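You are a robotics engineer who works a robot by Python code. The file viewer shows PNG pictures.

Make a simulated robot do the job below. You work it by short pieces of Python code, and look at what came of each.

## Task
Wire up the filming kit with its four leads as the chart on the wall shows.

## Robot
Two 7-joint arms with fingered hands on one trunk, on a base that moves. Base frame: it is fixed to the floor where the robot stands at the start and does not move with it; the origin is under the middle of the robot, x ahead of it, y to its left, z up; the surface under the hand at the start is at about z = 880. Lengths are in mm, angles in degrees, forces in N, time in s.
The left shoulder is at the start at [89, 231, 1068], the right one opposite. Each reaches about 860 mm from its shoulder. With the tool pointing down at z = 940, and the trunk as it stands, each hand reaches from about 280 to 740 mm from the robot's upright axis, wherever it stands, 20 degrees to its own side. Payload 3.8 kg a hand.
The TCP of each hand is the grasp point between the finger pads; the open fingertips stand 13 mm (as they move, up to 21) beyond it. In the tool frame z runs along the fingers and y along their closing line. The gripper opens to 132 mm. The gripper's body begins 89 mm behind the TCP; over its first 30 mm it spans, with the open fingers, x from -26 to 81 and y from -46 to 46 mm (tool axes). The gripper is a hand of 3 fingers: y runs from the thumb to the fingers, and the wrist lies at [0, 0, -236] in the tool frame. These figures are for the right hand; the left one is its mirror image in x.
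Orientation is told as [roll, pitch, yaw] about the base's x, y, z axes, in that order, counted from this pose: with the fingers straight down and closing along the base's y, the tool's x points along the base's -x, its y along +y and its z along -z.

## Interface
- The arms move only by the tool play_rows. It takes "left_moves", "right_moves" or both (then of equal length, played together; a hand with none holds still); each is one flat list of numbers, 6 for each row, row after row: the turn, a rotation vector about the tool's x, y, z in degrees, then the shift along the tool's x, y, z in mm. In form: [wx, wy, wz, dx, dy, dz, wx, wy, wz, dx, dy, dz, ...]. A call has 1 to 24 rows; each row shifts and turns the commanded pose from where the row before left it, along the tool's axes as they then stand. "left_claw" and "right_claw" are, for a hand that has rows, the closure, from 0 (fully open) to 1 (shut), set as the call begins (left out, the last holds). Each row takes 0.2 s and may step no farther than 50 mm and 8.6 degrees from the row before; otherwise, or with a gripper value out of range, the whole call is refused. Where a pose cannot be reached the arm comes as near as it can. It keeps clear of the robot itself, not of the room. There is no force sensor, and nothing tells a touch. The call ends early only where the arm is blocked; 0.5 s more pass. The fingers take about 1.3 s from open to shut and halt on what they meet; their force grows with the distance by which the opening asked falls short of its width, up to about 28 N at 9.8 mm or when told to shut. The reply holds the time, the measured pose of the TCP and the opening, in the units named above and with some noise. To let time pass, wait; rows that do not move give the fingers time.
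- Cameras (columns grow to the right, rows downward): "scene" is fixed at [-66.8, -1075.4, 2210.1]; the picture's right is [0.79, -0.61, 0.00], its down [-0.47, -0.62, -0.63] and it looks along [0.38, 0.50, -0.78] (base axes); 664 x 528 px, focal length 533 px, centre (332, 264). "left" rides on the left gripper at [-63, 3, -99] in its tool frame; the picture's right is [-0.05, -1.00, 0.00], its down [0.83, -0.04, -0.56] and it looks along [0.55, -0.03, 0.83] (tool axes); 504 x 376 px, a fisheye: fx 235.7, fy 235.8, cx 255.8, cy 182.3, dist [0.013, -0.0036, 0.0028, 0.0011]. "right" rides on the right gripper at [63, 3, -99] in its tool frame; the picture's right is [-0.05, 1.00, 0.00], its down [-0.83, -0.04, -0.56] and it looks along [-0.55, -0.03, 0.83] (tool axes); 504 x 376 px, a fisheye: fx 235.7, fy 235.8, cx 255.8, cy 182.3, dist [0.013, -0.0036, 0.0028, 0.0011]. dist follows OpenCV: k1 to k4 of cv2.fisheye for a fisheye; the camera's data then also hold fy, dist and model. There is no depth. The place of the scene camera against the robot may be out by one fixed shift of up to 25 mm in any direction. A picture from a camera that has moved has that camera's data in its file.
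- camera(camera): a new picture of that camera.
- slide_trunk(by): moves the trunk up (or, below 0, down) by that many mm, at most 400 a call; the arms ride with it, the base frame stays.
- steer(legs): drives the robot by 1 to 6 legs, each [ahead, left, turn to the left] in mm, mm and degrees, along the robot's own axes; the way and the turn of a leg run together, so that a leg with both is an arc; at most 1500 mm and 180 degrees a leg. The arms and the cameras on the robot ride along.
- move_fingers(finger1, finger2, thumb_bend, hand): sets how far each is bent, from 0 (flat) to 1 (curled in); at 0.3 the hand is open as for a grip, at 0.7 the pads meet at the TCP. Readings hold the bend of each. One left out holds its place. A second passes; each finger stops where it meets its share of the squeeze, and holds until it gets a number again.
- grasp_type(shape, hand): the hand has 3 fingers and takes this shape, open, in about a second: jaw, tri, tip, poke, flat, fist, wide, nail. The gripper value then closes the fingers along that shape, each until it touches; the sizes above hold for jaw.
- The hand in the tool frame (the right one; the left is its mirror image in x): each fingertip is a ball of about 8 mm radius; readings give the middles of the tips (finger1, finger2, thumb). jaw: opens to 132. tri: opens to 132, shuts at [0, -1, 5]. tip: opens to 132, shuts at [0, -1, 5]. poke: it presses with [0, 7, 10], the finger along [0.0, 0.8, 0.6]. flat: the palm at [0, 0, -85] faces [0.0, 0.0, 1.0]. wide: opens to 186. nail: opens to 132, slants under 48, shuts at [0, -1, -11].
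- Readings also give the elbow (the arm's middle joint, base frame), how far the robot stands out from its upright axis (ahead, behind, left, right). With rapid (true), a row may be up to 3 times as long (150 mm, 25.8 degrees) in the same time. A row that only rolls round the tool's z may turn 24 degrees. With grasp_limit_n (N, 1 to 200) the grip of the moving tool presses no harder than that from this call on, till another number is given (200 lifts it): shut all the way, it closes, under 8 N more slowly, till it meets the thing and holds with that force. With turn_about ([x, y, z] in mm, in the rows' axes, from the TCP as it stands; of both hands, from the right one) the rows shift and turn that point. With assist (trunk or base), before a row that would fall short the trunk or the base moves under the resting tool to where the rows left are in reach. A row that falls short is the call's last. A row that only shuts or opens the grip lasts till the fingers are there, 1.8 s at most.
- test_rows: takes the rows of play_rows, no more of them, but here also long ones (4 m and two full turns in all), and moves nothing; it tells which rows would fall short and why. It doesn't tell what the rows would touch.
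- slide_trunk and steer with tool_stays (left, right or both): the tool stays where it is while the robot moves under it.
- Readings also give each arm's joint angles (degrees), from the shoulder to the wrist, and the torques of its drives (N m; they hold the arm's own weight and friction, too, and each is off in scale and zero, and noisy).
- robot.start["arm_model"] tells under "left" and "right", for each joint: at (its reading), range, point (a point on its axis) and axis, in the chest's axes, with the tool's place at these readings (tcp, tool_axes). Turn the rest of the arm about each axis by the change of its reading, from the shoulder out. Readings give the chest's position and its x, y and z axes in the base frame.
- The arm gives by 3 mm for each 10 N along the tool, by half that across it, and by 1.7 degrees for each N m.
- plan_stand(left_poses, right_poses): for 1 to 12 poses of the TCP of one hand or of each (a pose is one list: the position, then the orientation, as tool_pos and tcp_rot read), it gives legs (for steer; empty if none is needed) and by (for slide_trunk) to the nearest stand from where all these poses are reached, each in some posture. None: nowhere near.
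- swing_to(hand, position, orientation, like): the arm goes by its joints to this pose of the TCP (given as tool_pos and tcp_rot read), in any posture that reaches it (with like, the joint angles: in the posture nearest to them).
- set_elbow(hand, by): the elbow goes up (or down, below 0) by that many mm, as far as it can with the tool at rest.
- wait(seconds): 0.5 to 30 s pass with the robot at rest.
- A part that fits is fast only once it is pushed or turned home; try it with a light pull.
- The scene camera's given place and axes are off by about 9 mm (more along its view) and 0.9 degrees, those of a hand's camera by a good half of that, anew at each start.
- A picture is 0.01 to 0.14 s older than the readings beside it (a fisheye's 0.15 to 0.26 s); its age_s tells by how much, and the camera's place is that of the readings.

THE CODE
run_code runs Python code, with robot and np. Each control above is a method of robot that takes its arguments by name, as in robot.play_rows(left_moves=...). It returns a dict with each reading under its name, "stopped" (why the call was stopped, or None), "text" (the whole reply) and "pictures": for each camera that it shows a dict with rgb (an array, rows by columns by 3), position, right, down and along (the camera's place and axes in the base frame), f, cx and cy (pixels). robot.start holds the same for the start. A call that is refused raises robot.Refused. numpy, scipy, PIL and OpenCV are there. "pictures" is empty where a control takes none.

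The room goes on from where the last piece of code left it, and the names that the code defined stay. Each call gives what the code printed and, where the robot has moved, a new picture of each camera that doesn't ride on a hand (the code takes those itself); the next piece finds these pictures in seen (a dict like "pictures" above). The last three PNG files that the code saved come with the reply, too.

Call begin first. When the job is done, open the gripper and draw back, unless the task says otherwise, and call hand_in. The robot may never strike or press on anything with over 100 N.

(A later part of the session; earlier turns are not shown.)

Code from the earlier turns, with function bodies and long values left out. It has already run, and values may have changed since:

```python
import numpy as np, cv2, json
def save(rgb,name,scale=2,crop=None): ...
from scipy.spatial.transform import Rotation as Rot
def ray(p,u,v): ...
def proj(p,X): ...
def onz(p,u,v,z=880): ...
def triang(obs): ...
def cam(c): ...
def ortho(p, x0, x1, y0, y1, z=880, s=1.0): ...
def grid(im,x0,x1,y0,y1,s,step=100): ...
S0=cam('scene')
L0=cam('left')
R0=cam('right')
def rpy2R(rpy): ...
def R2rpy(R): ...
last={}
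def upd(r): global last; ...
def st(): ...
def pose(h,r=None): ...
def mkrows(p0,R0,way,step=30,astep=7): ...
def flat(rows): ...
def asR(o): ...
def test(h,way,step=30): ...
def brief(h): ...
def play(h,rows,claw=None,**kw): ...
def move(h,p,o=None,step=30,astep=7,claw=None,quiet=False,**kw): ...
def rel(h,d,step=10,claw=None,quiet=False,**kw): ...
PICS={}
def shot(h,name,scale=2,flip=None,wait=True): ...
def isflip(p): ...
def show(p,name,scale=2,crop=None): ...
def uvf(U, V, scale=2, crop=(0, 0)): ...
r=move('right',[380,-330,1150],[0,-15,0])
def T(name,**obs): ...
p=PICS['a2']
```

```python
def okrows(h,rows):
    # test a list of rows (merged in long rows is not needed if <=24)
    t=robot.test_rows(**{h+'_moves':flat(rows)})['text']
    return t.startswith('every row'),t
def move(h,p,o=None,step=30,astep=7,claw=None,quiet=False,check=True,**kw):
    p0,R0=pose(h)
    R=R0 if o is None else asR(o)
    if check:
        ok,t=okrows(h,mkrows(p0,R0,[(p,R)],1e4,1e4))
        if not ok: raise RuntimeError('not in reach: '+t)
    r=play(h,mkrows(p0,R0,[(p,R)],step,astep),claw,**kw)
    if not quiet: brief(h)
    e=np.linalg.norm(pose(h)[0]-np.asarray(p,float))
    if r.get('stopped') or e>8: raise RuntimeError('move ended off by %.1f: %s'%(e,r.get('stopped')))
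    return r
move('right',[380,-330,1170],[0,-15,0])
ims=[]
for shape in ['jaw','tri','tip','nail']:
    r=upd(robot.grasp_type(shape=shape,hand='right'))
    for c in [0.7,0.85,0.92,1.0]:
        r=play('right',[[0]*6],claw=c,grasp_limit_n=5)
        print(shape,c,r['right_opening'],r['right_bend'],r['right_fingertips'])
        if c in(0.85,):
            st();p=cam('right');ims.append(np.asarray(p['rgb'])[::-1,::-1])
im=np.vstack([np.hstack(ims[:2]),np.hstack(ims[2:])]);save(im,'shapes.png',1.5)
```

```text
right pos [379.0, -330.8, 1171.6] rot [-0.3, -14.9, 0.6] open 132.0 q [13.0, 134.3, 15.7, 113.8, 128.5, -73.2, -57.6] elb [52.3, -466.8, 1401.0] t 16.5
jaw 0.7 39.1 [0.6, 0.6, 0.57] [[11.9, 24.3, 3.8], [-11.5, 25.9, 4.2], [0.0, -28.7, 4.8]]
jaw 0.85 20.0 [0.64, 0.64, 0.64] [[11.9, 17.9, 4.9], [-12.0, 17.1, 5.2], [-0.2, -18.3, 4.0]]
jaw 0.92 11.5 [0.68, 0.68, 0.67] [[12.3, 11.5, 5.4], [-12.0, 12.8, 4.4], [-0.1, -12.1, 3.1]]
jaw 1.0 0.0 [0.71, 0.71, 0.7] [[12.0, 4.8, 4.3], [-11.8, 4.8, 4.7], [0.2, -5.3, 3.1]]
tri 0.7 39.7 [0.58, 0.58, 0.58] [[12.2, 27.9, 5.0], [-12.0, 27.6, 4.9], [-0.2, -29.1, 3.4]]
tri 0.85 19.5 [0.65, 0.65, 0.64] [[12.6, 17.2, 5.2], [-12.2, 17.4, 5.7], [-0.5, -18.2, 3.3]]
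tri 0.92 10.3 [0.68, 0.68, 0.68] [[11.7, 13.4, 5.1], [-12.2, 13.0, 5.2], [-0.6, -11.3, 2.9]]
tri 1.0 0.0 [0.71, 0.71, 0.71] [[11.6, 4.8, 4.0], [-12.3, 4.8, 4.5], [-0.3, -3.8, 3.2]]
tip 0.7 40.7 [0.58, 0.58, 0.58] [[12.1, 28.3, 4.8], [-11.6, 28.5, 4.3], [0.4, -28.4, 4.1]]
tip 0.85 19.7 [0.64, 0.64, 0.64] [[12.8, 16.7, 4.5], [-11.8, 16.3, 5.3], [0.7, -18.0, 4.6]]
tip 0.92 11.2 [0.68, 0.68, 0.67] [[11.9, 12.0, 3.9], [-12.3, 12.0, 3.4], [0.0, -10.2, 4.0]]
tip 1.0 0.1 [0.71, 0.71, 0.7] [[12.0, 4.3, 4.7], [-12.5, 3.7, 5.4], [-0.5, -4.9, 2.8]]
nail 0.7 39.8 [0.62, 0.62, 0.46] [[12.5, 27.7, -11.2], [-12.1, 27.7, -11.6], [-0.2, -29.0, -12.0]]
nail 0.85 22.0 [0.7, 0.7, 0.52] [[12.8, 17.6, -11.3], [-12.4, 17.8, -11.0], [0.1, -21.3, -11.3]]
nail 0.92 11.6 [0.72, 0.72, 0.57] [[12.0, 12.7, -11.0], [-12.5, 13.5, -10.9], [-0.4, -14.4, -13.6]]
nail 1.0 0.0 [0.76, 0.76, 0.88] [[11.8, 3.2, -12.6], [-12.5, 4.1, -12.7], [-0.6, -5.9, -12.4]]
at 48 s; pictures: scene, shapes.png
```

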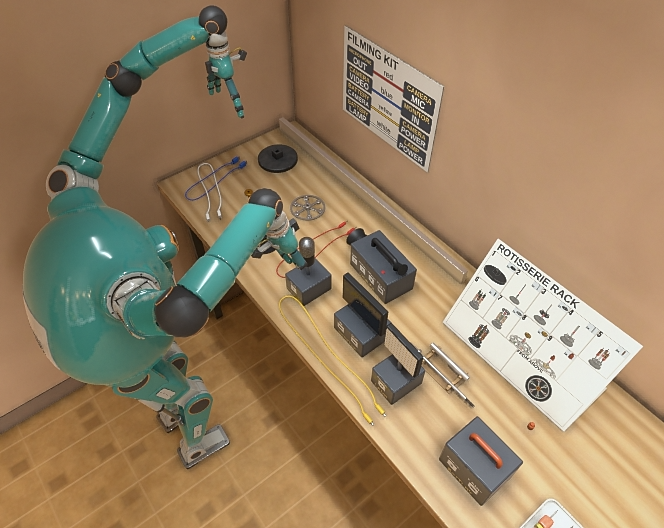

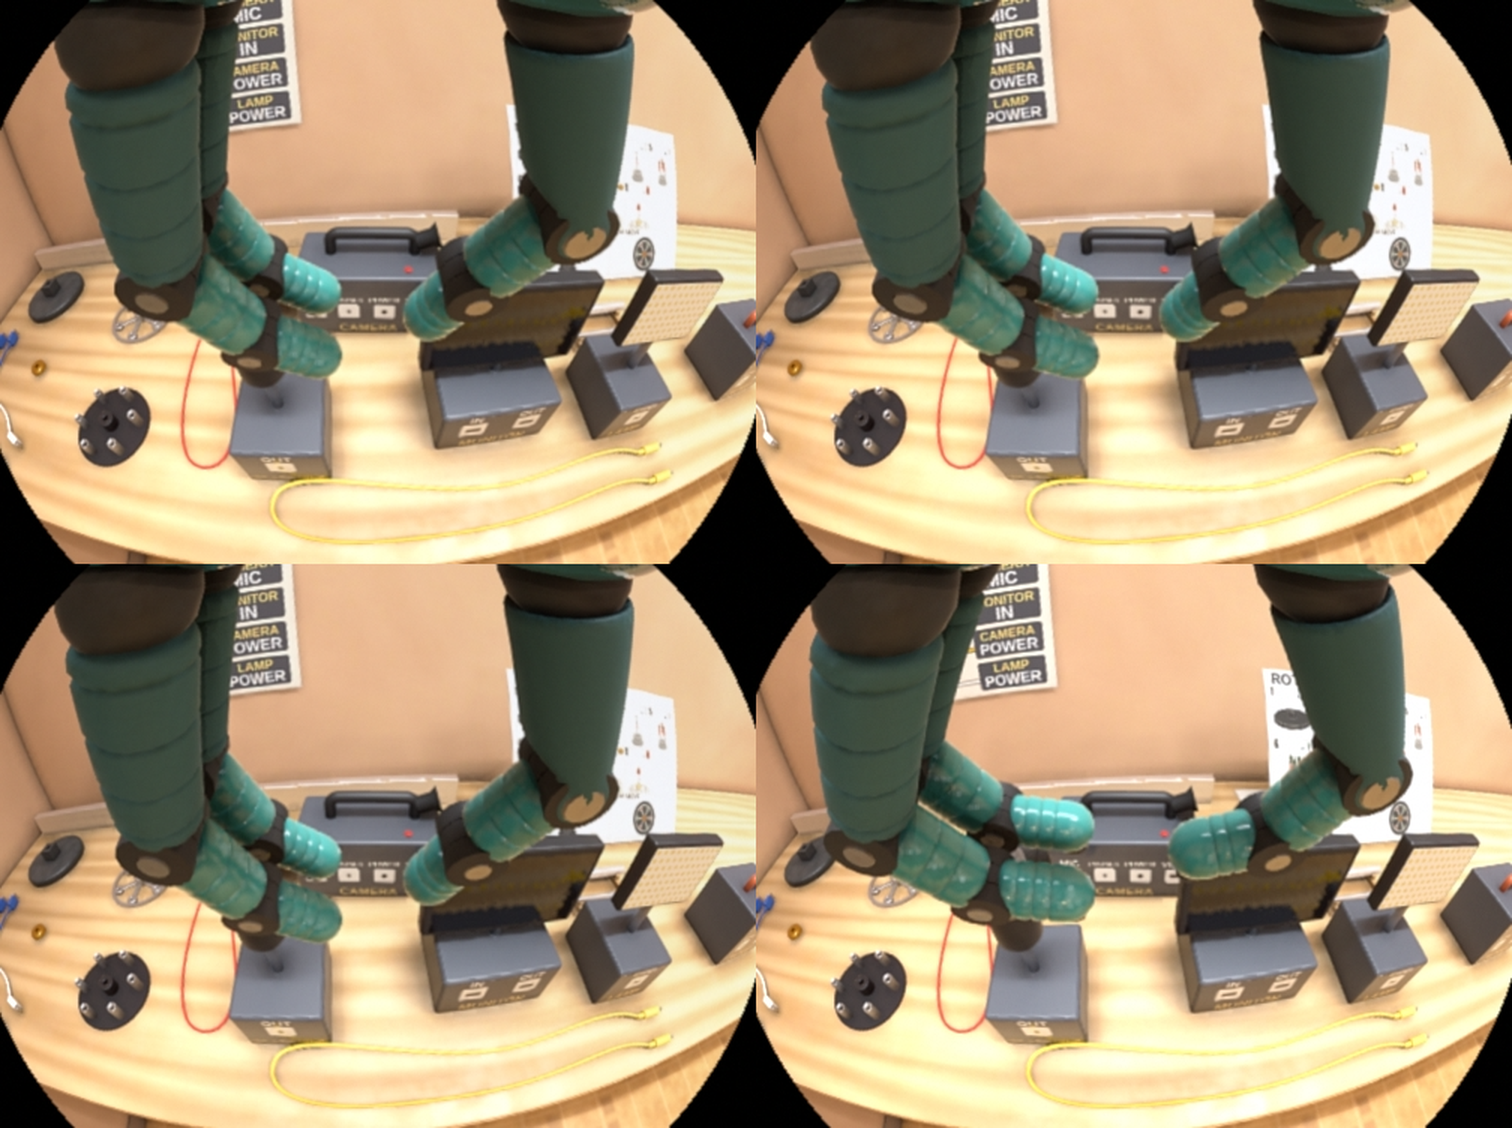

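```python
upd(robot.grasp_type(shape='jaw',hand='right'))
move('right',[420,-330,1190],[0,-15,0],claw=0.4,grasp_limit_n=200)
move('right',[560,-90,1190],[0,-15,0])
print(test('right',[([700,-80,1020],[0,-15,0])]))
print(test('right',[([700,-80,960],[0,-15,0])]))
print(test('right',[([710,-100,890],[0,0,0])]))
move('right',[690,-80,1040],[0,-15,0]); shot('right','b1')
```

```text
right pos [421.9, -329.3, 1191.1] rot [0.4, -15.1, -0.1] open 92.7 q [-1.4, 137.5, 27.1, 102.0, 130.3, -74.6, -61.3] elb [85.8, -451.2, 1410.6] t 49.8
Traceback (most recent call last):
  File "code8", line 4, in <module>
    move('right',[560,-90,1190],[0,-15,0])
    ~~~~^^^^^^^^^^^^^^^^^^^^^^^^^^^^^^^^^^
  File "code7", line 11, in move
    if not ok: raise RuntimeError('not in reach: '+t)
               ^^^^^^^^^^^^^^^^^^^^^^^^^^^^^^^^^^^^^^
RuntimeError: not in reach: right hand would fall short: row 1 (row 1: joint 2 at its end (1 is at the shoulder); short by 150.0 mm and 0.0 degrees; another posture of the arm reaches the last pose; with assist the robot looks for a place from which the rows are in reach)
right fingertips at the last pose, as now bent (base frame): [[550.0, -40.0, 1181.0], [573.0, -40.0, 1187.0], [561.0, -146.0, 1185.0]]
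at 50 s; pictures: scene
```

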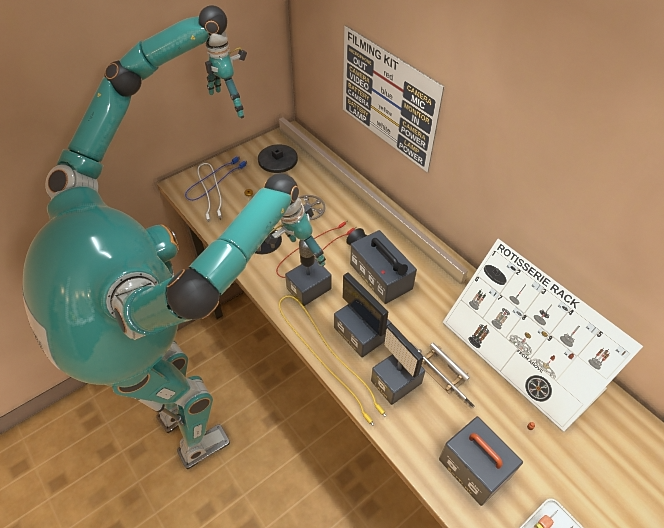

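```python
from scipy.optimize import least_squares
AM=robot.start['arm_model']
def chest(r=None):
    r=r or last
    return np.array(r['chest position'],float), np.array(r['chest axes'],float).T
def fk(h,q,ch=None):
    m=AM[h]; c,C=ch or chest()
    R=np.eye(3);t=np.zeros(3);pts=[]
    for i in range(7):
        a=np.array(m['axis'][i]);a=a/np.linalg.norm(a);p=np.array(m['point'][i])
        pts.append(R@p+t)
        Ri=Rot.from_rotvec(a*np.radians(q[i]-m['at'][i])).as_matrix()
        t=R@(p-Ri@p)+t;R=R@Ri
    tcp=R@np.array(m['tcp'])+t; Rt=R@np.array(m['tool_axes']).T
    return c+C@tcp, C@Rt, np.array([c+C@p for p in pts])
for h in['left','right']:
    p,R,pts=fk(h,last[h+'_joint angles']);print(p,R2rpy(R),last[h+'_tool_pos'],last[h+'_tcp_rot'],pts[3],last[h+'_elbow'])
def ik(h,p,o,q0,ch=None,w=0.02):
    R=asR(o);rg=np.array(AM[h]['range'],float);mid=rg.mean(1);half=(rg[:,1]-rg[:,0])/2
    def f(q):
        pp,RR,_=fk(h,q,ch)
        return np.r_[pp-p,3*np.degrees(Rot.from_matrix(RR@R.T).as_rotvec()),w*20*((q-mid)/half)**3]
    s=least_squares(f,np.clip(q0,rg[:,0]+1,rg[:,1]-1),bounds=(rg[:,0],rg[:,1]))
    return s.x,np.linalg.norm(s.fun[:6]),fk(h,s.x,ch)[2][3]
for p,o in [([421,-329,1191],[0,-15,0]),([690,-80,1040],[0,-15,0]),([710,-110,890],[0,0,0])]:
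    print(ik('right',np.array(p),o,[100,70,-50,90,100,-100,-40]))
r=upd(robot.set_elbow(hand='right',by=-130));brief('right')
```

```text
[ 512.7  196.1 1293.1] [-0.1  0.1  0.1] [512.3, 196.5, 1293.0] [-0.1, 0.1, 0.1] [ 279.8  322.2 1390.8] [278.7, 322.9, 1389.8]
[ 422.1 -328.7 1191.5] [  0.4 -15.1  -0.2] [421.9, -329.3, 1191.1] [0.4, -15.1, -0.1] [  86.8 -450.5 1407.5] [85.8, -451.2, 1410.6]
(array([119.8,  94.4, -77.8, 109.9, 109. , -95.4, -46.7]), np.float64(0.0005628777384351927), array([ 143.6, -511.4, 1322.4]))
(array([107.2,  20.8, -72.8,  27. ,  85.5, -83.5, -61.3]), np.float64(0.00210752053614462), array([ 355.6, -196.1, 1232.5]))
(array([ 97.1,  13.7, -88. ,  10.9, 102.6, -72.6, -73.7]), np.float64(38.60402690771596), array([ 353.4, -176.6, 1155.5]))
right pos [421.2, -329.2, 1192.7] rot [0.4, -15.2, -0.2] open 77.9 q [-55.4, 125.3, 101.0, 100.9, 108.4, -97.8, -48.9] elb [140.6, -502.4, 1308.3] t 52.6
at 53 s; pictures: scene
```

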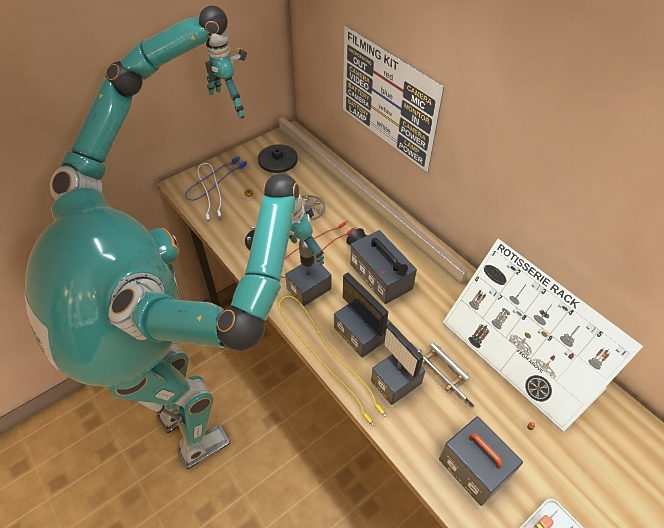

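```python
move('right',[420,-340,1260],[0,-25,0])
def swing(h,p,o,q0=None):
    q0=q0 if q0 is not None else {'right':[100,70,-50,90,100,-100,-40],'left':[100,70,-50,90,-100,100,40]}[h]
    q,e,el=ik(h,np.array(p,float),o,q0);print('ik',q,e,el)
    r=upd(robot.swing_to(hand=h,position=[float(x) for x in p],orientation=[float(x) for x in R2rpy(asR(o))],like=[float(x) for x in q]));brief(h);return r
swing('right',[440,-330,1260],[0,-25,0])
```

```text
right pos [420.4, -339.9, 1257.4] rot [0.1, -24.7, -0.1] open 77.9 q [-46.5, 123.8, 96.4, 99.5, 106.9, -96.2, -51.1] elb [113.1, -503.9, 1332.6] t 53.7
ik [124.8  93.5 -74.1 105.5 105.7 -96.6 -48.1] 0.0006569783764717557 [ 142.  -505.6 1335.2]
right pos [440.3, -330.5, 1258.9] rot [0.0, -24.9, -0.2] open 77.9 q [120.1, 92.8, -68.5, 105.5, 104.9, -98.0, -47.4] elb [147.3, -505.1, 1326.7] t 60.8
at 61 s; pictures: scene
```

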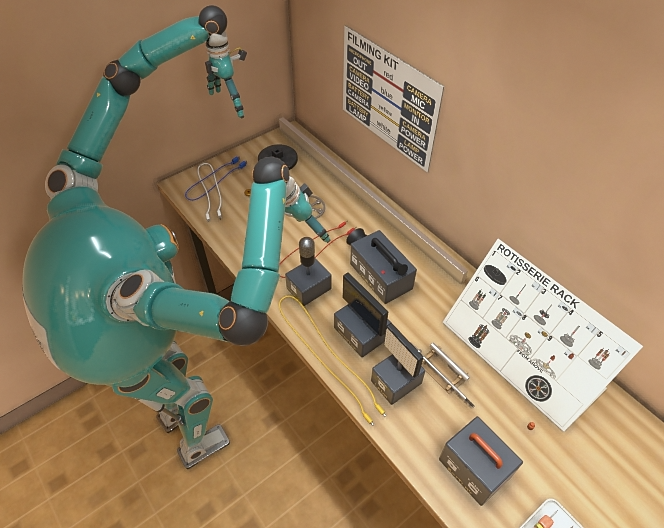

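```python
move('right',[580,-90,1200],[0,-20,0])
move('right',[690,-80,1040],[0,-15,0]); shot('right','b1')
print(test('right',[([700,-80,950],[0,-15,0])]))
```

```text
right pos [578.2, -87.7, 1201.7] rot [-0.1, -20.1, 0.2] open 77.9 q [121.3, 46.0, -75.7, 72.8, 95.8, -93.0, -36.2] elb [315.6, -310.5, 1337.7] t 63.9
right pos [691.2, -79.4, 1040.5] rot [0.2, -15.0, 0.0] open 77.9 q [108.9, 21.3, -78.6, 27.1, 91.4, -82.0, -61.2] elb [356.0, -197.4, 1233.6] t 65.8
every row is in reach
right fingertips at the last pose, as now bent (base frame): [[689.0, -34.0, 942.0], [712.0, -34.0, 948.0], [700.0, -130.0, 946.0]]
at 66 s; pictures: scene, b1.png
```

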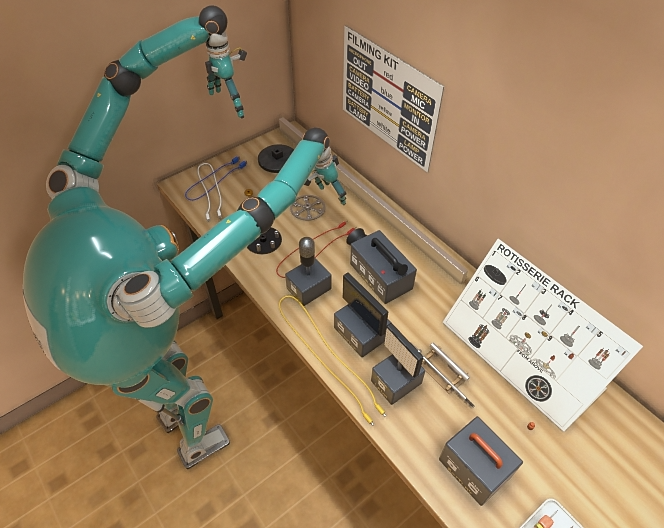

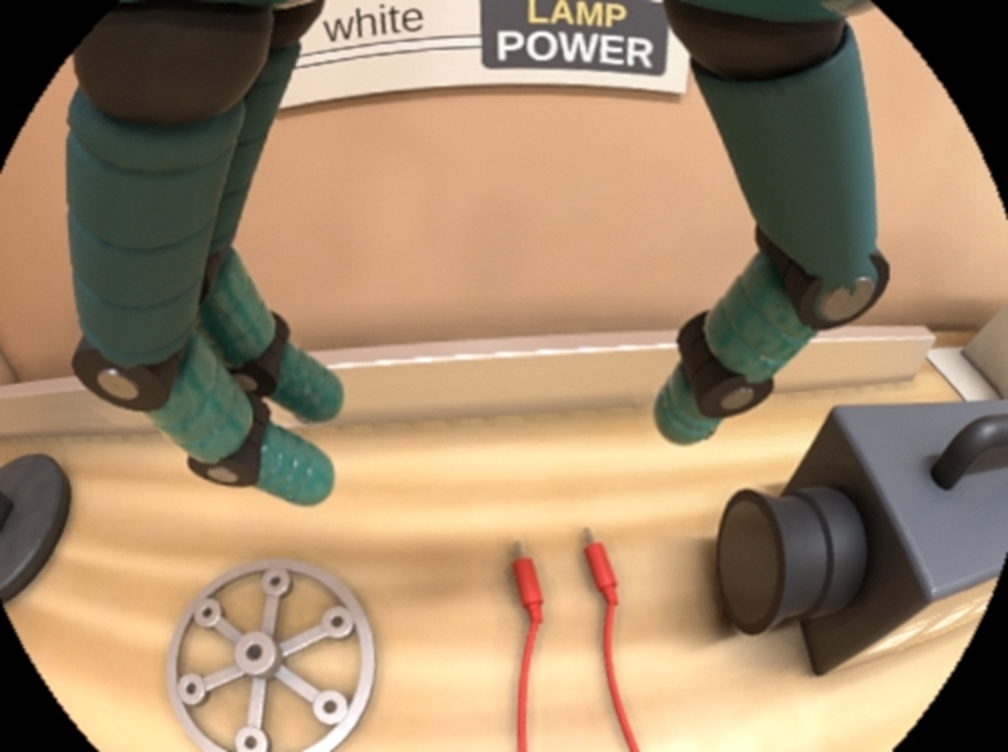

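```python
upd(robot.slide_trunk(by=-60)); st(); brief('right'); print(last['chest position'])
views=[([690,-40,960],[0,-10,0]),([690,10,970],[0,0,0]),([680,10,980],[0,-10,35]),([670,20,980],[0,-10,75]),([660,0,990],[20,-10,40]),
       ([650,10,980],[25,-15,0]),([640,30,970],[0,-35,0]),([680,10,980],[-20,-15,0]),([680,10,980],[-10,-15,-35]),([660,0,980],[0,-10,-70]),([640,0,1020],[0,-15,-30]),([700,60,1000],[0,-20,10]),([700,-100,930],[0,-5,0])]
for p,o in views:
    q,e,el=ik('right',np.array(p),o,last['right_joint angles']);print(p,o,q,round(e,1),el)
```

```text
STOPPED: the arm was blocked; the commanded pose is now the measured one
right pos [691.6, -79.3, 976.7] rot [0.2, -14.8, 0.3] open 77.9 q [106.2, 29.3, -48.8, 50.9, 63.0, -95.6, -51.2] elb [396.2, -243.3, 1128.6] t 68.2
[26.6, 0.7, 1118.4]
[690, -40, 960] [0, -10, 0] [117.5  22.6 -76.4  33.   89.4 -86.3 -54.3] 0.0 [ 391.1 -189.2 1167. ]
[690, 10, 970] [0, 0, 0] [122.7   9.9 -88.4  10.9 106.3 -87.7 -63.1] 26.6 [ 371.5 -115.3 1169.2]
[680, 10, 980] [0, -10, 35] [119.9  15.3 -69.2  21.8  88.9 -88.  -92.6] 0.0 [ 381.6 -146.5 1172.4]
[670, 20, 980] [0, -10, 75] [ 122.8   11.6  -85.7   11.   111.6  -88.3 -139.1] 4.2 [ 374.  -123.4 1174. ]
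[660, 0, 990] [20, -10, 40] [ 120.4   17.6  -83.8   11.   123.3  -92.3 -110.8] 5.5 [ 384.7 -158.4 1171.6]
[650, 10, 980] [25, -15, 0] [106.6  40.1 -63.3  68.9  92.3 -71.1 -42.1] 0.0 [ 389.  -301.6 1138.7]
[640, 30, 970] [0, -35, 0] [118.4  33.3 -82.8  82.   66.6 -76.3 -10.8] 0.0 [ 391.5 -246.  1184.6]
[680, 10, 980] [-20, -15, 0] [124.7   1.1 -87.8  10.9  82.6 -90.7 -53.1] 11.1 [ 349.7  -69.5 1164.5]
[680, 10, 980] [-10, -15, -35] [124.7   3.6 -87.7  10.9  89.1 -91.9 -22.1] 24.3 [ 355.6  -80.9 1169.4]
[660, 0, 980] [0, -10, -70] [124.6   6.5 -87.4  10.9  96.8 -94.7   9.7] 10.1 [ 362.3  -95.5 1174.3]
[640, 0, 1020] [0, -15, -30] [127.7  24.2 -86.3  48.4  94.9 -90.8  -9.3] 0.0 [ 379.4 -182.9 1222. ]
[700, 60, 1000] [0, -20, 10] [122.8   8.  -66.5  18.   77.9 -81.  -63.6] 0.0 [ 366.  -104.9 1177.7]
[700, -100, 930] [0, -5, 0] [114.5  19.  -68.8  14.8  83.9 -89.2 -69.9] 0.0 [ 390.3 -174.5 1147.6]
at 68 s; pictures: scene
```

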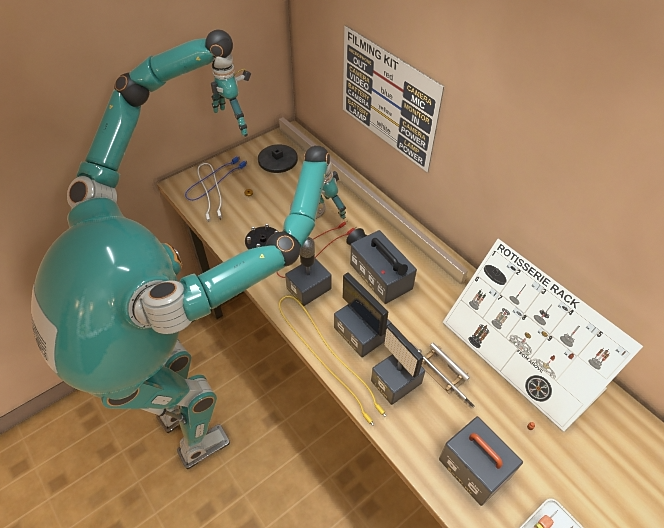

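```python
print(last['text'])
S1=cam('scene')
a=np.asarray(S0['rgb'])[215:320,255:360];b=np.asarray(S1['rgb'])[215:320,255:360]
save(np.hstack([a,b]),'cmp.png',6)
shot('left','l1',wait=False)
```

```text
t: 68.2
left_tool_pos: [516.0, 195.6, 1228.0]
left_tcp_rot: [0.1, 0.7, 0.1]
left_opening: 131.8
left_shape: jaw
left_bend: [0.3, 0.3, 0.3]
left_fingertips: [[-11.5, 74.9, 4.4], [12.3, 74.1, 4.8], [-0.1, -75.1, 4.1]]
left_joint angles: [145.7, 58.7, -88.2, 64.7, -60.3, 114.2, -48.5]
left_joint torques: [13.4, 0.67, 4.57, -2.56, 0.01, 0.07, 0.01]
left_elbow: [302.5, 352.2, 1332.9]
right_tool_pos: [691.6, -79.3, 976.7]
right_tcp_rot: [0.2, -14.8, 0.3]
right_opening: 77.9
right_shape: jaw
right_bend: [0.46, 0.46, 0.46]
right_fingertips: [[12.0, 47.8, 4.8], [-12.0, 46.6, 5.5], [-0.1, -48.9, 3.8]]
right_joint angles: [106.2, 29.3, -48.8, 50.9, 63.0, -95.6, -51.2]
right_joint torques: [18.62, 5.49, 4.06, 2.22, -0.11, 0.14, 0.09]
right_elbow: [396.2, -243.3, 1128.6]
trunk travel left (down, up): [-415.0, 66.0]
robot x, y, heading: [0.3, -1.9, 0.2]
stands out: [714.0, 280.0, 423.0, 326.0]
chest position: [26.6, 0.7, 1118.4]
chest axes: [[0.9314, 0.0, -0.364], [-0.0001, 1.0, -0.0002], [0.364, 0.0003, 0.9314]]
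at 68 s; pictures: cmp.png, l1.png
```

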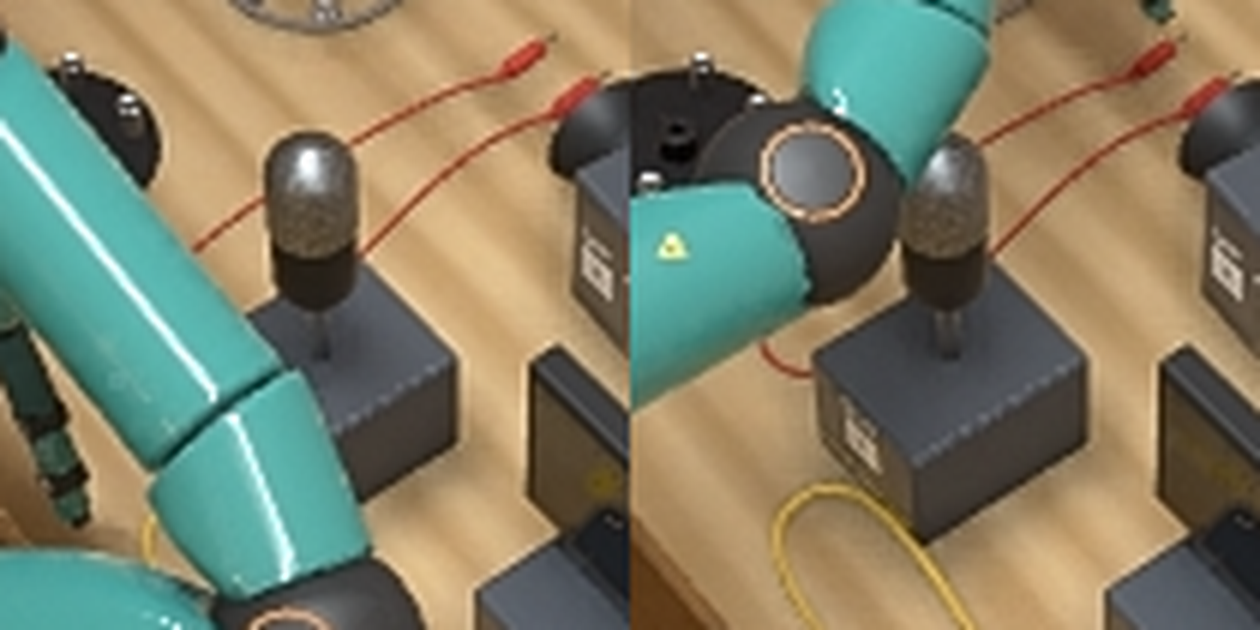

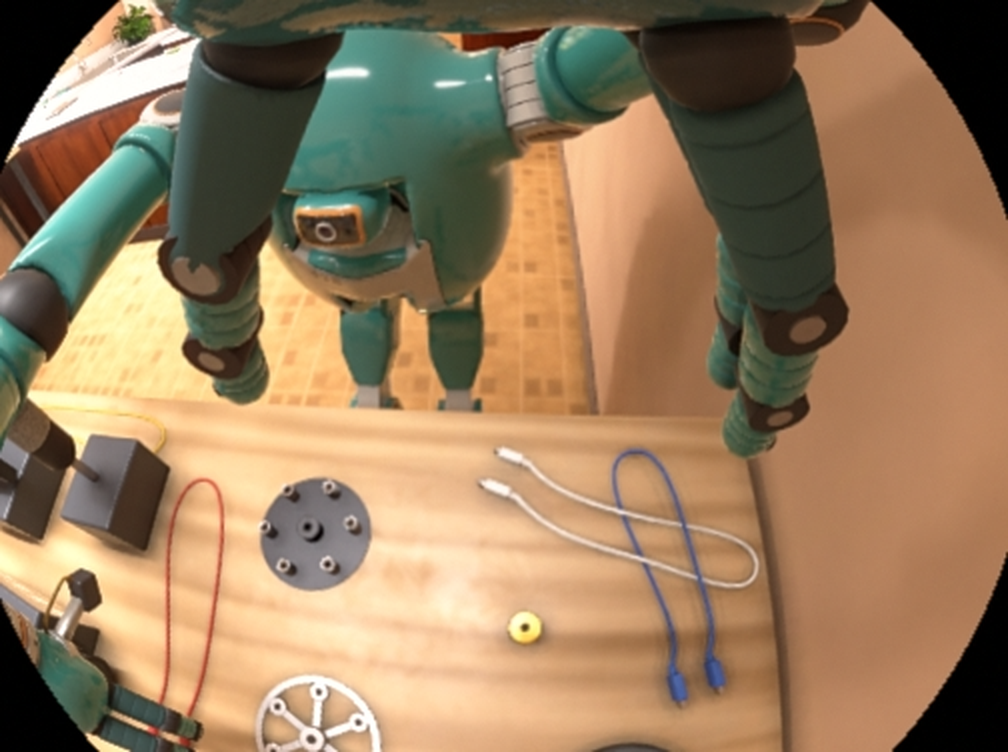

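```python
# obstacles: oriented boxes (centre, half sizes, yaw) and capsules
OB={'micbase':([468,-241,915],[55,45,35],0),'cam':([680,-336,928],[56,94,48],-4),'camhandle':([680,-345,995],[18,85,22],-4),'lens':([690,-212,925],[36,30,36],-4),
    'monbase':([500,-463,915],[52,65,35],0),'screen':([498,-464,1025],[9,86,52],0),'lampbase':([478,-645,915],[55,46,35],0),'lamppanel':([485,-645,1045],[20,62,50],0),
    'battery':([480,-940,935],[62,72,55],0),'bathandle':([480,-940,1005],[12,55,20],0),'disc':([465,0,900],[55,55,25],0),'blackbase':([735,315,900],[78,78,25],0),
    'wallL':([500,545,1200],[1500,50,1200],0),'wallB':([990,-500,1200],[50,2000,1200],0),'board':([800,-800,980],[90,230,130],0),'rail':([870,0,905],[20,520,30],0)}
CAPS={'mic':([470,-240,950],[470,-240,1087],24)}
def sdist(P):
    P=np.atleast_2d(P);out={}
    for k,(c,hs,yw) in OB.items():
        Q=np.abs((P-np.array(c))@Rot.from_euler('z',yw,degrees=True).as_matrix())-np.array(hs)
        out[k]=np.linalg.norm(np.maximum(Q,0),axis=1)+np.minimum(Q.max(1),0)
    for k,(a,b,r) in CAPS.items():
        a=np.array(a,float);b=np.array(b,float);t=np.clip((P-a)@(b-a)/((b-a)@(b-a)),0,1)
        out[k]=np.linalg.norm(P-a-t[:,None]*(b-a),axis=1)-r
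    return out
def handsph(h,opening=20):
    s=1 if h=='right' else -1;L=[];o=opening/2+8
    for x,sg in [(12,1),(-12,1),(0,-1)]:
        L+=[('tip',[x,sg*o,5],8),('tip',[x,sg*(o+10),-2],10)]
        k=max(44,o-8)
        L+=[('fing',[x,sg*(o+10+k)/2,-14],11),('fing',[x,sg*k,-28],13),('fing',[x*1.1,sg*(k+33)/2,-55],14),('fing',[x*1.1,sg*33,-85],14)]
    for z in(-105,-135,-165):
        for y in(-18,18):L.append(('body',[0,y,z],29))
    L+=[('body',[0,0,-190],36),('wrist',[0,0,-236],46),('hcam',[s*66,3,-103],19),('hcam',[s*50,0,-125],14)]
    return L
def clear(h,p=None,o=None,elbow=None,opening=None,n=4,pr=True):
    p0,R0=pose(h);p=p0 if p is None else np.asarray(p,float);R=R0 if o is None else asR(o)
    L=[(nm,p+R@np.array(c,float),r) for nm,c,r in handsph(h,last[h+'_opening'] if opening is None else opening)]
    if elbow is not False:
        e=np.array(last[h+'_elbow'] if elbow is None else elbow,float);w=p+R@np.array([0,0,-236.]);sh=fk(h,last[h+'_joint angles'])[2][1]
        for t in np.linspace(0,1,12):L+=[('forearm',e+t*(w-e),48),('upper',e+t*(sh-e),52)]
    D=sdist(np.array([l[1] for l in L]));rr=np.array([l[2] for l in L]);best={}
    for k,d in D.items():
        for i,x in enumerate(d-rr):
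            key=(L[i][0],k);best[key]=min(best.get(key,1e9),x)
    b=sorted((round(float(v)),k) for k,v in best.items())[:n]
    if pr:print(' clear',b)
    return b
clear('right')
upd(robot.slide_trunk(by=55));st();brief('right');clear('right')
```

```text
clear [(-3, ('forearm', 'mic')), (9, ('upper', 'mic')), (39, ('tip', 'lens')), (48, ('fing', 'lens'))]
right pos [690.2, -79.4, 1030.2] rot [0.2, -14.6, 0.1] open 77.9 q [101.0, 13.5, -31.9, 21.5, 45.3, -89.9, -67.5] elb [352.4, -173.9, 1209.8] t 70.0
 clear [(74, ('tip', 'lens')), (86, ('fing', 'lens')), (97, ('forearm', 'mic')), (106, ('upper', 'mic'))]
at 70 s; pictures: scene
```

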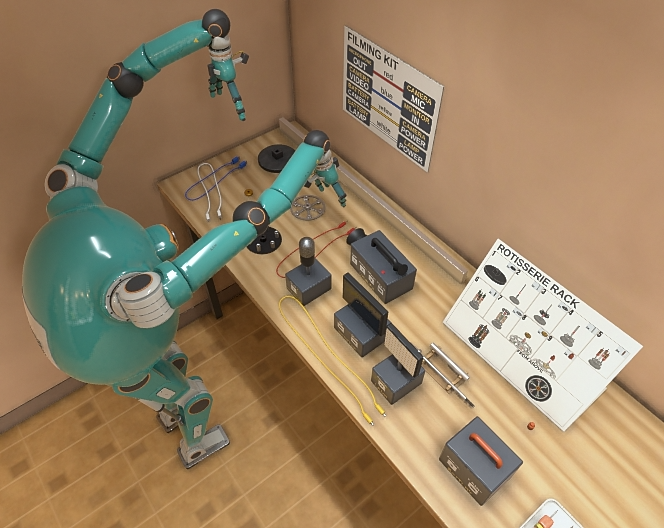

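```python
def move(h,p,o=None,step=30,astep=7,claw=None,quiet=False,check=True,margin=8,chunk=4,**kw):
    p0,R0=pose(h);p=np.asarray(p,float)
    R=R0 if o is None else asR(o)
    if check:
        ok,t=okrows(h,mkrows(p0,R0,[(p,R)],1e4,1e4))
        if not ok: raise RuntimeError('not in reach: '+t)
    rv=Rot.from_matrix(R0.T@R).as_rotvec()
    if margin is not None:
        op=None if claw is None else max(132*(1-claw),last[h+'_opening'])
        for t in np.linspace(0.1,1,10):
            b=clear(h,p0+t*(p-p0),R0@Rot.from_rotvec(rv*t).as_matrix(),False,op,pr=False)
            if b[0][0]<margin: raise RuntimeError('hand too near at t=%.1f %s'%(t,b))
    rows=mkrows(p0,R0,[(p,R)],step,astep);i=0
    while i<len(rows):
        ac=min([v for v,k in clear(h,n=200,pr=False) if k[0] in('forearm','upper')])
        n=24 if (ac>200 or step*len(rows[i:])<ac*0.7) else (chunk if ac>70 else max(1,int(30/step)))
        r=play(h,rows[i:i+n],claw,**kw);i+=n
        if r.get('stopped'):break
        b=[(v,k) for v,k in clear(h,n=200,pr=False) if k[0] in('forearm','upper')]
        if b[0][0]<20 and b[0][0]<ac: brief(h);raise RuntimeError('arm near %s'%b[:2])
    if not quiet: brief(h);clear(h,n=3)
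    e=np.linalg.norm(pose(h)[0]-p)
    if r.get('stopped') or e>8: raise RuntimeError('move ended off by %.1f: %s'%(e,r.get('stopped')))
    return r
move('right',[620,-30,1060],[0,-15,0])
r=upd(robot.steer(legs=[[70,0,0]]));print(r['robot x, y, heading'],r['stands out']);brief('right');brief('left');clear('right');clear('left')
for p,o in views:
    q,e,el=ik('right',np.array(p),o,last['right_joint angles']);print(p,o,q,round(e,1),el)
```

```text
right pos [620.1, -30.2, 1061.1] rot [0.0, -14.9, 0.0] open 77.9 q [91.9, 16.5, -30.8, 57.2, 45.5, -107.9, -48.1] elb [359.8, -208.6, 1159.4] t 71.4
 clear [(60, ('upper', 'mic')), (62, ('forearm', 'mic')), (132, ('tip', 'lens'))]
[68.8, 4.2, 0.1] [643.0, 280.0, 391.0, 306.0]
right pos [690.2, -30.1, 1061.8] rot [0.1, -15.0, 0.1] open 77.9 q [91.9, 16.5, -30.8, 57.1, 45.5, -107.9, -48.2] elb [425.1, -206.3, 1162.6] t 73.0
left pos [584.1, 194.9, 1284.5] rot [0.2, 0.6, 0.2] open 131.8 q [130.8, 50.0, -85.4, 51.9, -64.1, 115.2, -55.9] elb [352.7, 318.4, 1386.7] t 73.0
 clear [(18, ('upper', 'mic')), (22, ('forearm', 'mic')), (130, ('tip', 'lens')), (141, ('fing', 'lens'))]
 clear [(125, ('upper', 'wallL')), (129, ('forearm', 'wallL')), (206, ('tip', 'wallL')), (214, ('fing', 'wallL'))]
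[690, -40, 960] [0, -10, 0] [101.6  26.7 -81.4  53.9  90.4 -79.3 -41.4] 0.0 [ 427.2 -239.8 1209.7]
[690, 10, 970] [0, 0, 0] [107.2   3.9 -87.2  10.9 105.3 -87.6 -61.7] 7.8 [ 402.2 -111.  1200. ]
[680, 10, 980] [0, -10, 35] [102.9  22.8 -77.6  50.   93.5 -79.7 -76.5] 0.0 [ 426.3 -216.  1212.8]
[670, 20, 980] [0, -10, 75] [ 101.8   20.6  -73.7   44.2   97.1  -82.8 -120.9] 0.0 [ 426.  -206.4 1204.7]
[660, 0, 990] [20, -10, 40] [ 97.   25.7 -65.9  43.3 105.  -85.6 -94.7] 0.0 [ 427.7 -242.1 1189.6]
[650, 10, 980] [25, -15, 0] [ 89.5  39.4 -66.3  80.1  87.5 -64.5 -35.1] 0.0 [ 414.3 -327.9 1171.4]
[640, 30, 970] [0, -35, 0] [104.8  29.6 -88.1  89.6  62.  -73.2  -0.2] 0.0 [ 425.2 -250.7 1229.6]
[680, 10, 980] [-20, -15, 0] [109.3   4.3 -88.9  31.   83.2 -90.6 -38.9] 0.0 [ 401.1 -109.4 1211.1]
[680, 10, 980] [-10, -15, -35] [109.5  -2.7 -87.7  11.   89.3 -92.  -19. ] 6.6 [ 384.8  -75.6 1199.8]
[660, 0, 980] [0, -10, -70] [108.4  12.2 -86.4  35.8  96.  -91.1  25. ] 0.0 [ 414.8 -150.9 1221.3]
[640, 0, 1020] [0, -15, -30] [113.6  25.6 -89.4  65.1  94.9 -83.9   2.3] 0.0 [ 417.2 -214.3 1272.1]
[700, 60, 1000] [0, -20, 10] [106.   16.4 -77.9  48.6  83.1 -75.4 -44.4] 0.0 [ 420.9 -176.7 1219.8]
[700, -100, 930] [0, -5, 0] [ 97.1  28.8 -79.8  47.1  92.  -81.1 -51.8] 0.0 [ 427.  -258.7 1188.4]
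at 73 s; pictures: scene
```

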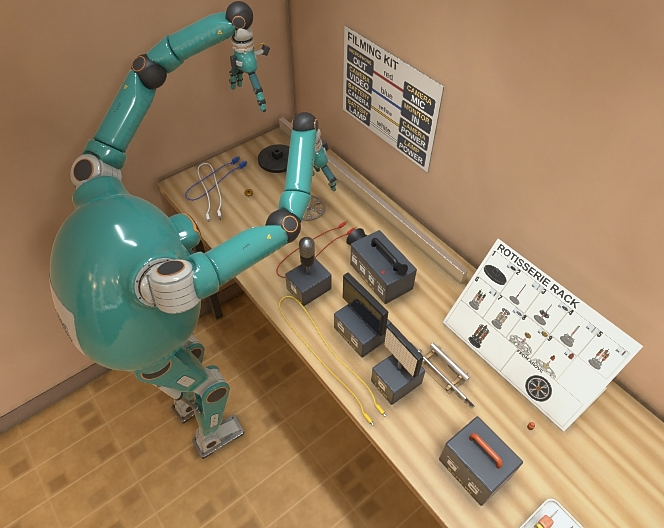

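```python
def elbow(h,by):
    r=upd(robot.set_elbow(hand=h,by=by));brief(h);clear(h,n=3);return r
elbow('right',120)
move('right',[690,-30,980],[0,-12,0]); shot('right','c0')
move('right',[680,10,980],[0,-10,35]); shot('right','c1')
```

```text
right pos [691.5, -30.0, 1061.9] rot [0.1, -14.9, 0.0] open 77.9 q [114.0, 30.7, -87.0, 57.9, 98.3, -80.2, -39.1] elb [419.4, -241.8, 1282.3] t 74.9
 clear [(126, ('upper', 'mic')), (127, ('forearm', 'mic')), (130, ('tip', 'lens'))]
right pos [688.9, -30.0, 978.5] rot [-0.1, -12.2, 0.0] open 77.9 q [107.2, 28.0, -89.3, 57.3, 96.5, -75.2, -38.7] elb [426.3, -235.8, 1238.5] t 76.0
 clear [(80, ('forearm', 'mic')), (82, ('upper', 'mic')), (87, ('tip', 'lens'))]
right pos [679.0, 9.1, 982.5] rot [0.0, -10.1, 35.2] open 77.9 q [105.9, 23.8, -84.9, 50.9, 100.5, -76.3, -76.8] elb [426.0, -214.5, 1229.9] t 79.2
 clear [(76, ('upper', 'mic')), (78, ('forearm', 'mic')), (120, ('tip', 'disc'))]
at 80 s; pictures: scene, c0.png, c1.png
```

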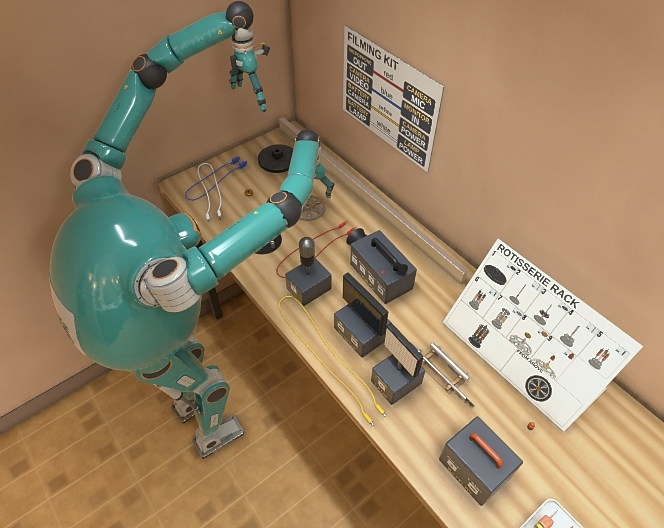

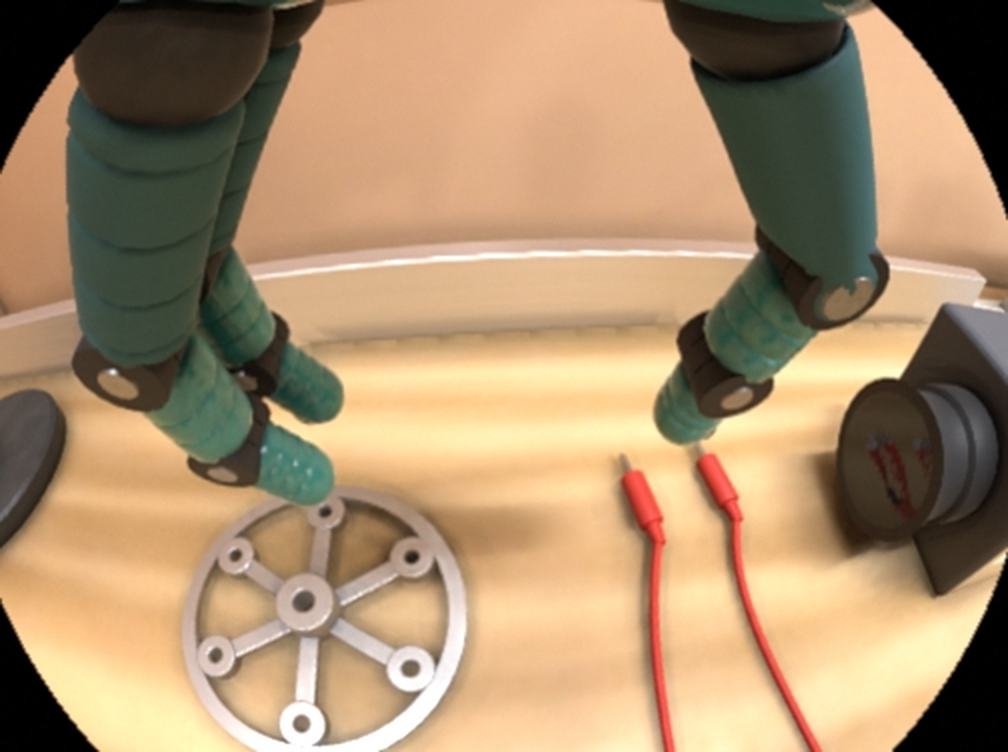

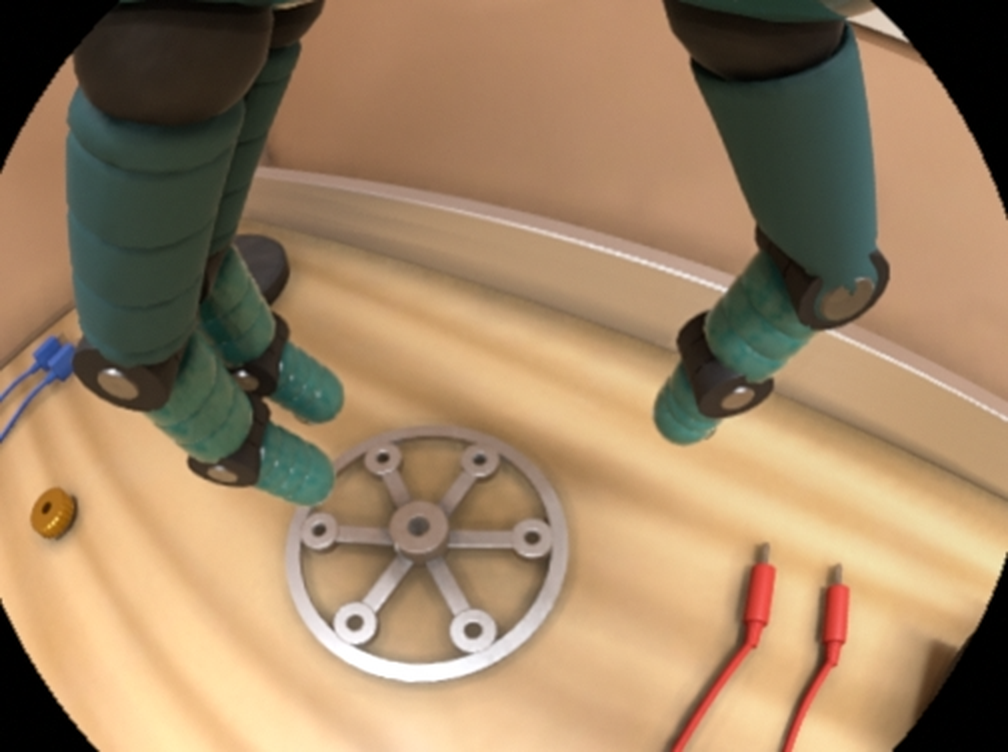

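```python
views=[([670,30,980],[0,-10,80]),([660,40,980],[20,-10,50]),([670,40,980],[25,-15,0]),([650,30,960],[0,-35,0]),([680,20,980],[-20,-15,0]),([660,0,980],[0,-12,-70]),([640,0,1020],[0,-15,-30]),([640,70,970],[0,0,0]),([680,-90,935],[0,-5,0])]
for i,(p,o) in enumerate(views):
    try:
        move('right',p,o,claw=0.2); shot('right','c%d'%(i+2))
    except RuntimeError as e: print(i,e); break
def sheet(names,fn,cols=3,scale=1):
    ims=[np.asarray(PICS[n]['rgb'])[::-1,::-1] for n in names if n in PICS]
    while len(ims)%cols: ims.append(ims[0]*0)
    save(np.vstack([np.hstack(ims[i:i+cols]) for i in range(0,len(ims),cols)]),fn,scale)
import os
for i in range(2,10):
    if os.path.exists('c%d.png'%i): os.remove('c%d.png'%i)
sheet(['c%d'%i for i in range(2,11)],'sheet.png')
```

```text
right pos [672.1, 30.6, 979.8] rot [0.6, -10.0, 79.9] open 103.3 q [103.7, 17.6, -77.3, 38.1, 102.0, -82.6, -128.7] elb [424.1, -187.3, 1209.8] t 82.7
 clear [(65, ('upper', 'mic')), (69, ('forearm', 'mic')), (88, ('tip', 'disc'))]
right pos [658.7, 38.9, 978.9] rot [19.6, -10.2, 49.8] open 103.3 q [101.8, 12.5, -70.2, 21.4, 109.4, -88.8, -112.4] elb [419.3, -162.6, 1192.9] t 86.4
 clear [(65, ('upper', 'mic')), (69, ('forearm', 'mic')), (101, ('tip', 'disc'))]
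right pos [669.5, 40.6, 980.8] rot [25.0, -14.9, 0.1] open 103.3 q [99.5, 35.2, -81.0, 70.9, 99.7, -55.9, -38.6] elb [424.5, -285.8, 1214.8] t 92.3
 clear [(50, ('forearm', 'mic')), (67, ('upper', 'mic')), (125, ('hcam', 'disc'))]
right pos [651.1, 29.6, 958.4] rot [0.0, -35.0, -0.2] open 103.3 q [111.4, 28.2, -99.3, 86.8, 68.0, -63.7, 2.6] elb [422.1, -234.5, 1257.6] t 95.5
 clear [(63, ('hcam', 'disc')), (91, ('forearm', 'mic')), (101, ('fing', 'disc'))]
right pos [679.5, 22.0, 981.1] rot [-19.8, -14.9, -0.1] open 103.3 q [111.3, 1.4, -95.9, 26.6, 91.1, -88.7, -40.1] elb [395.2, -92.8, 1213.9] t 97.8
 clear [(131, ('hcam', 'disc')), (132, ('upper', 'mic')), (135, ('tip', 'lens'))]
right pos [660.5, -0.5, 979.4] rot [0.0, -12.2, -70.2] open 103.3 q [109.6, 11.2, -91.2, 35.3, 98.9, -90.4, 25.3] elb [416.1, -142.0, 1227.9] t 101.4
 clear [(84, ('tip', 'disc')), (96, ('fing', 'disc')), (104, ('upper', 'mic'))]
right pos [638.6, 1.5, 1020.5] rot [0.1, -15.5, -29.9] open 103.3 q [113.5, 26.2, -89.4, 66.5, 94.5, -83.7, 3.1] elb [417.2, -215.9, 1274.5] t 104.1
 clear [(118, ('tip', 'disc')), (120, ('upper', 'mic')), (123, ('forearm', 'mic'))]
right pos [641.3, 67.2, 969.9] rot [0.1, 0.3, 0.1] open 103.3 q [107.6, 5.1, -82.1, 26.7, 100.9, -88.7, -47.1] elb [404.3, -115.4, 1207.9] t 106.7
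 clear [(101, ('tip', 'blackbase')), (110, ('upper', 'mic')), (113, ('fing', 'blackbase'))]
right pos [679.6, -88.0, 934.7] rot [0.2, -4.9, 0.4] open 103.3 q [100.2, 32.5, -86.9, 56.8, 97.6, -77.8, -45.9] elb [425.7, -274.3, 1206.9] t 110.1
 clear [(14, ('tip', 'lens')), (21, ('fing', 'lens')), (41, ('forearm', 'mic'))]
at 111 s; pictures: scene, c10.png, sheet.png
```

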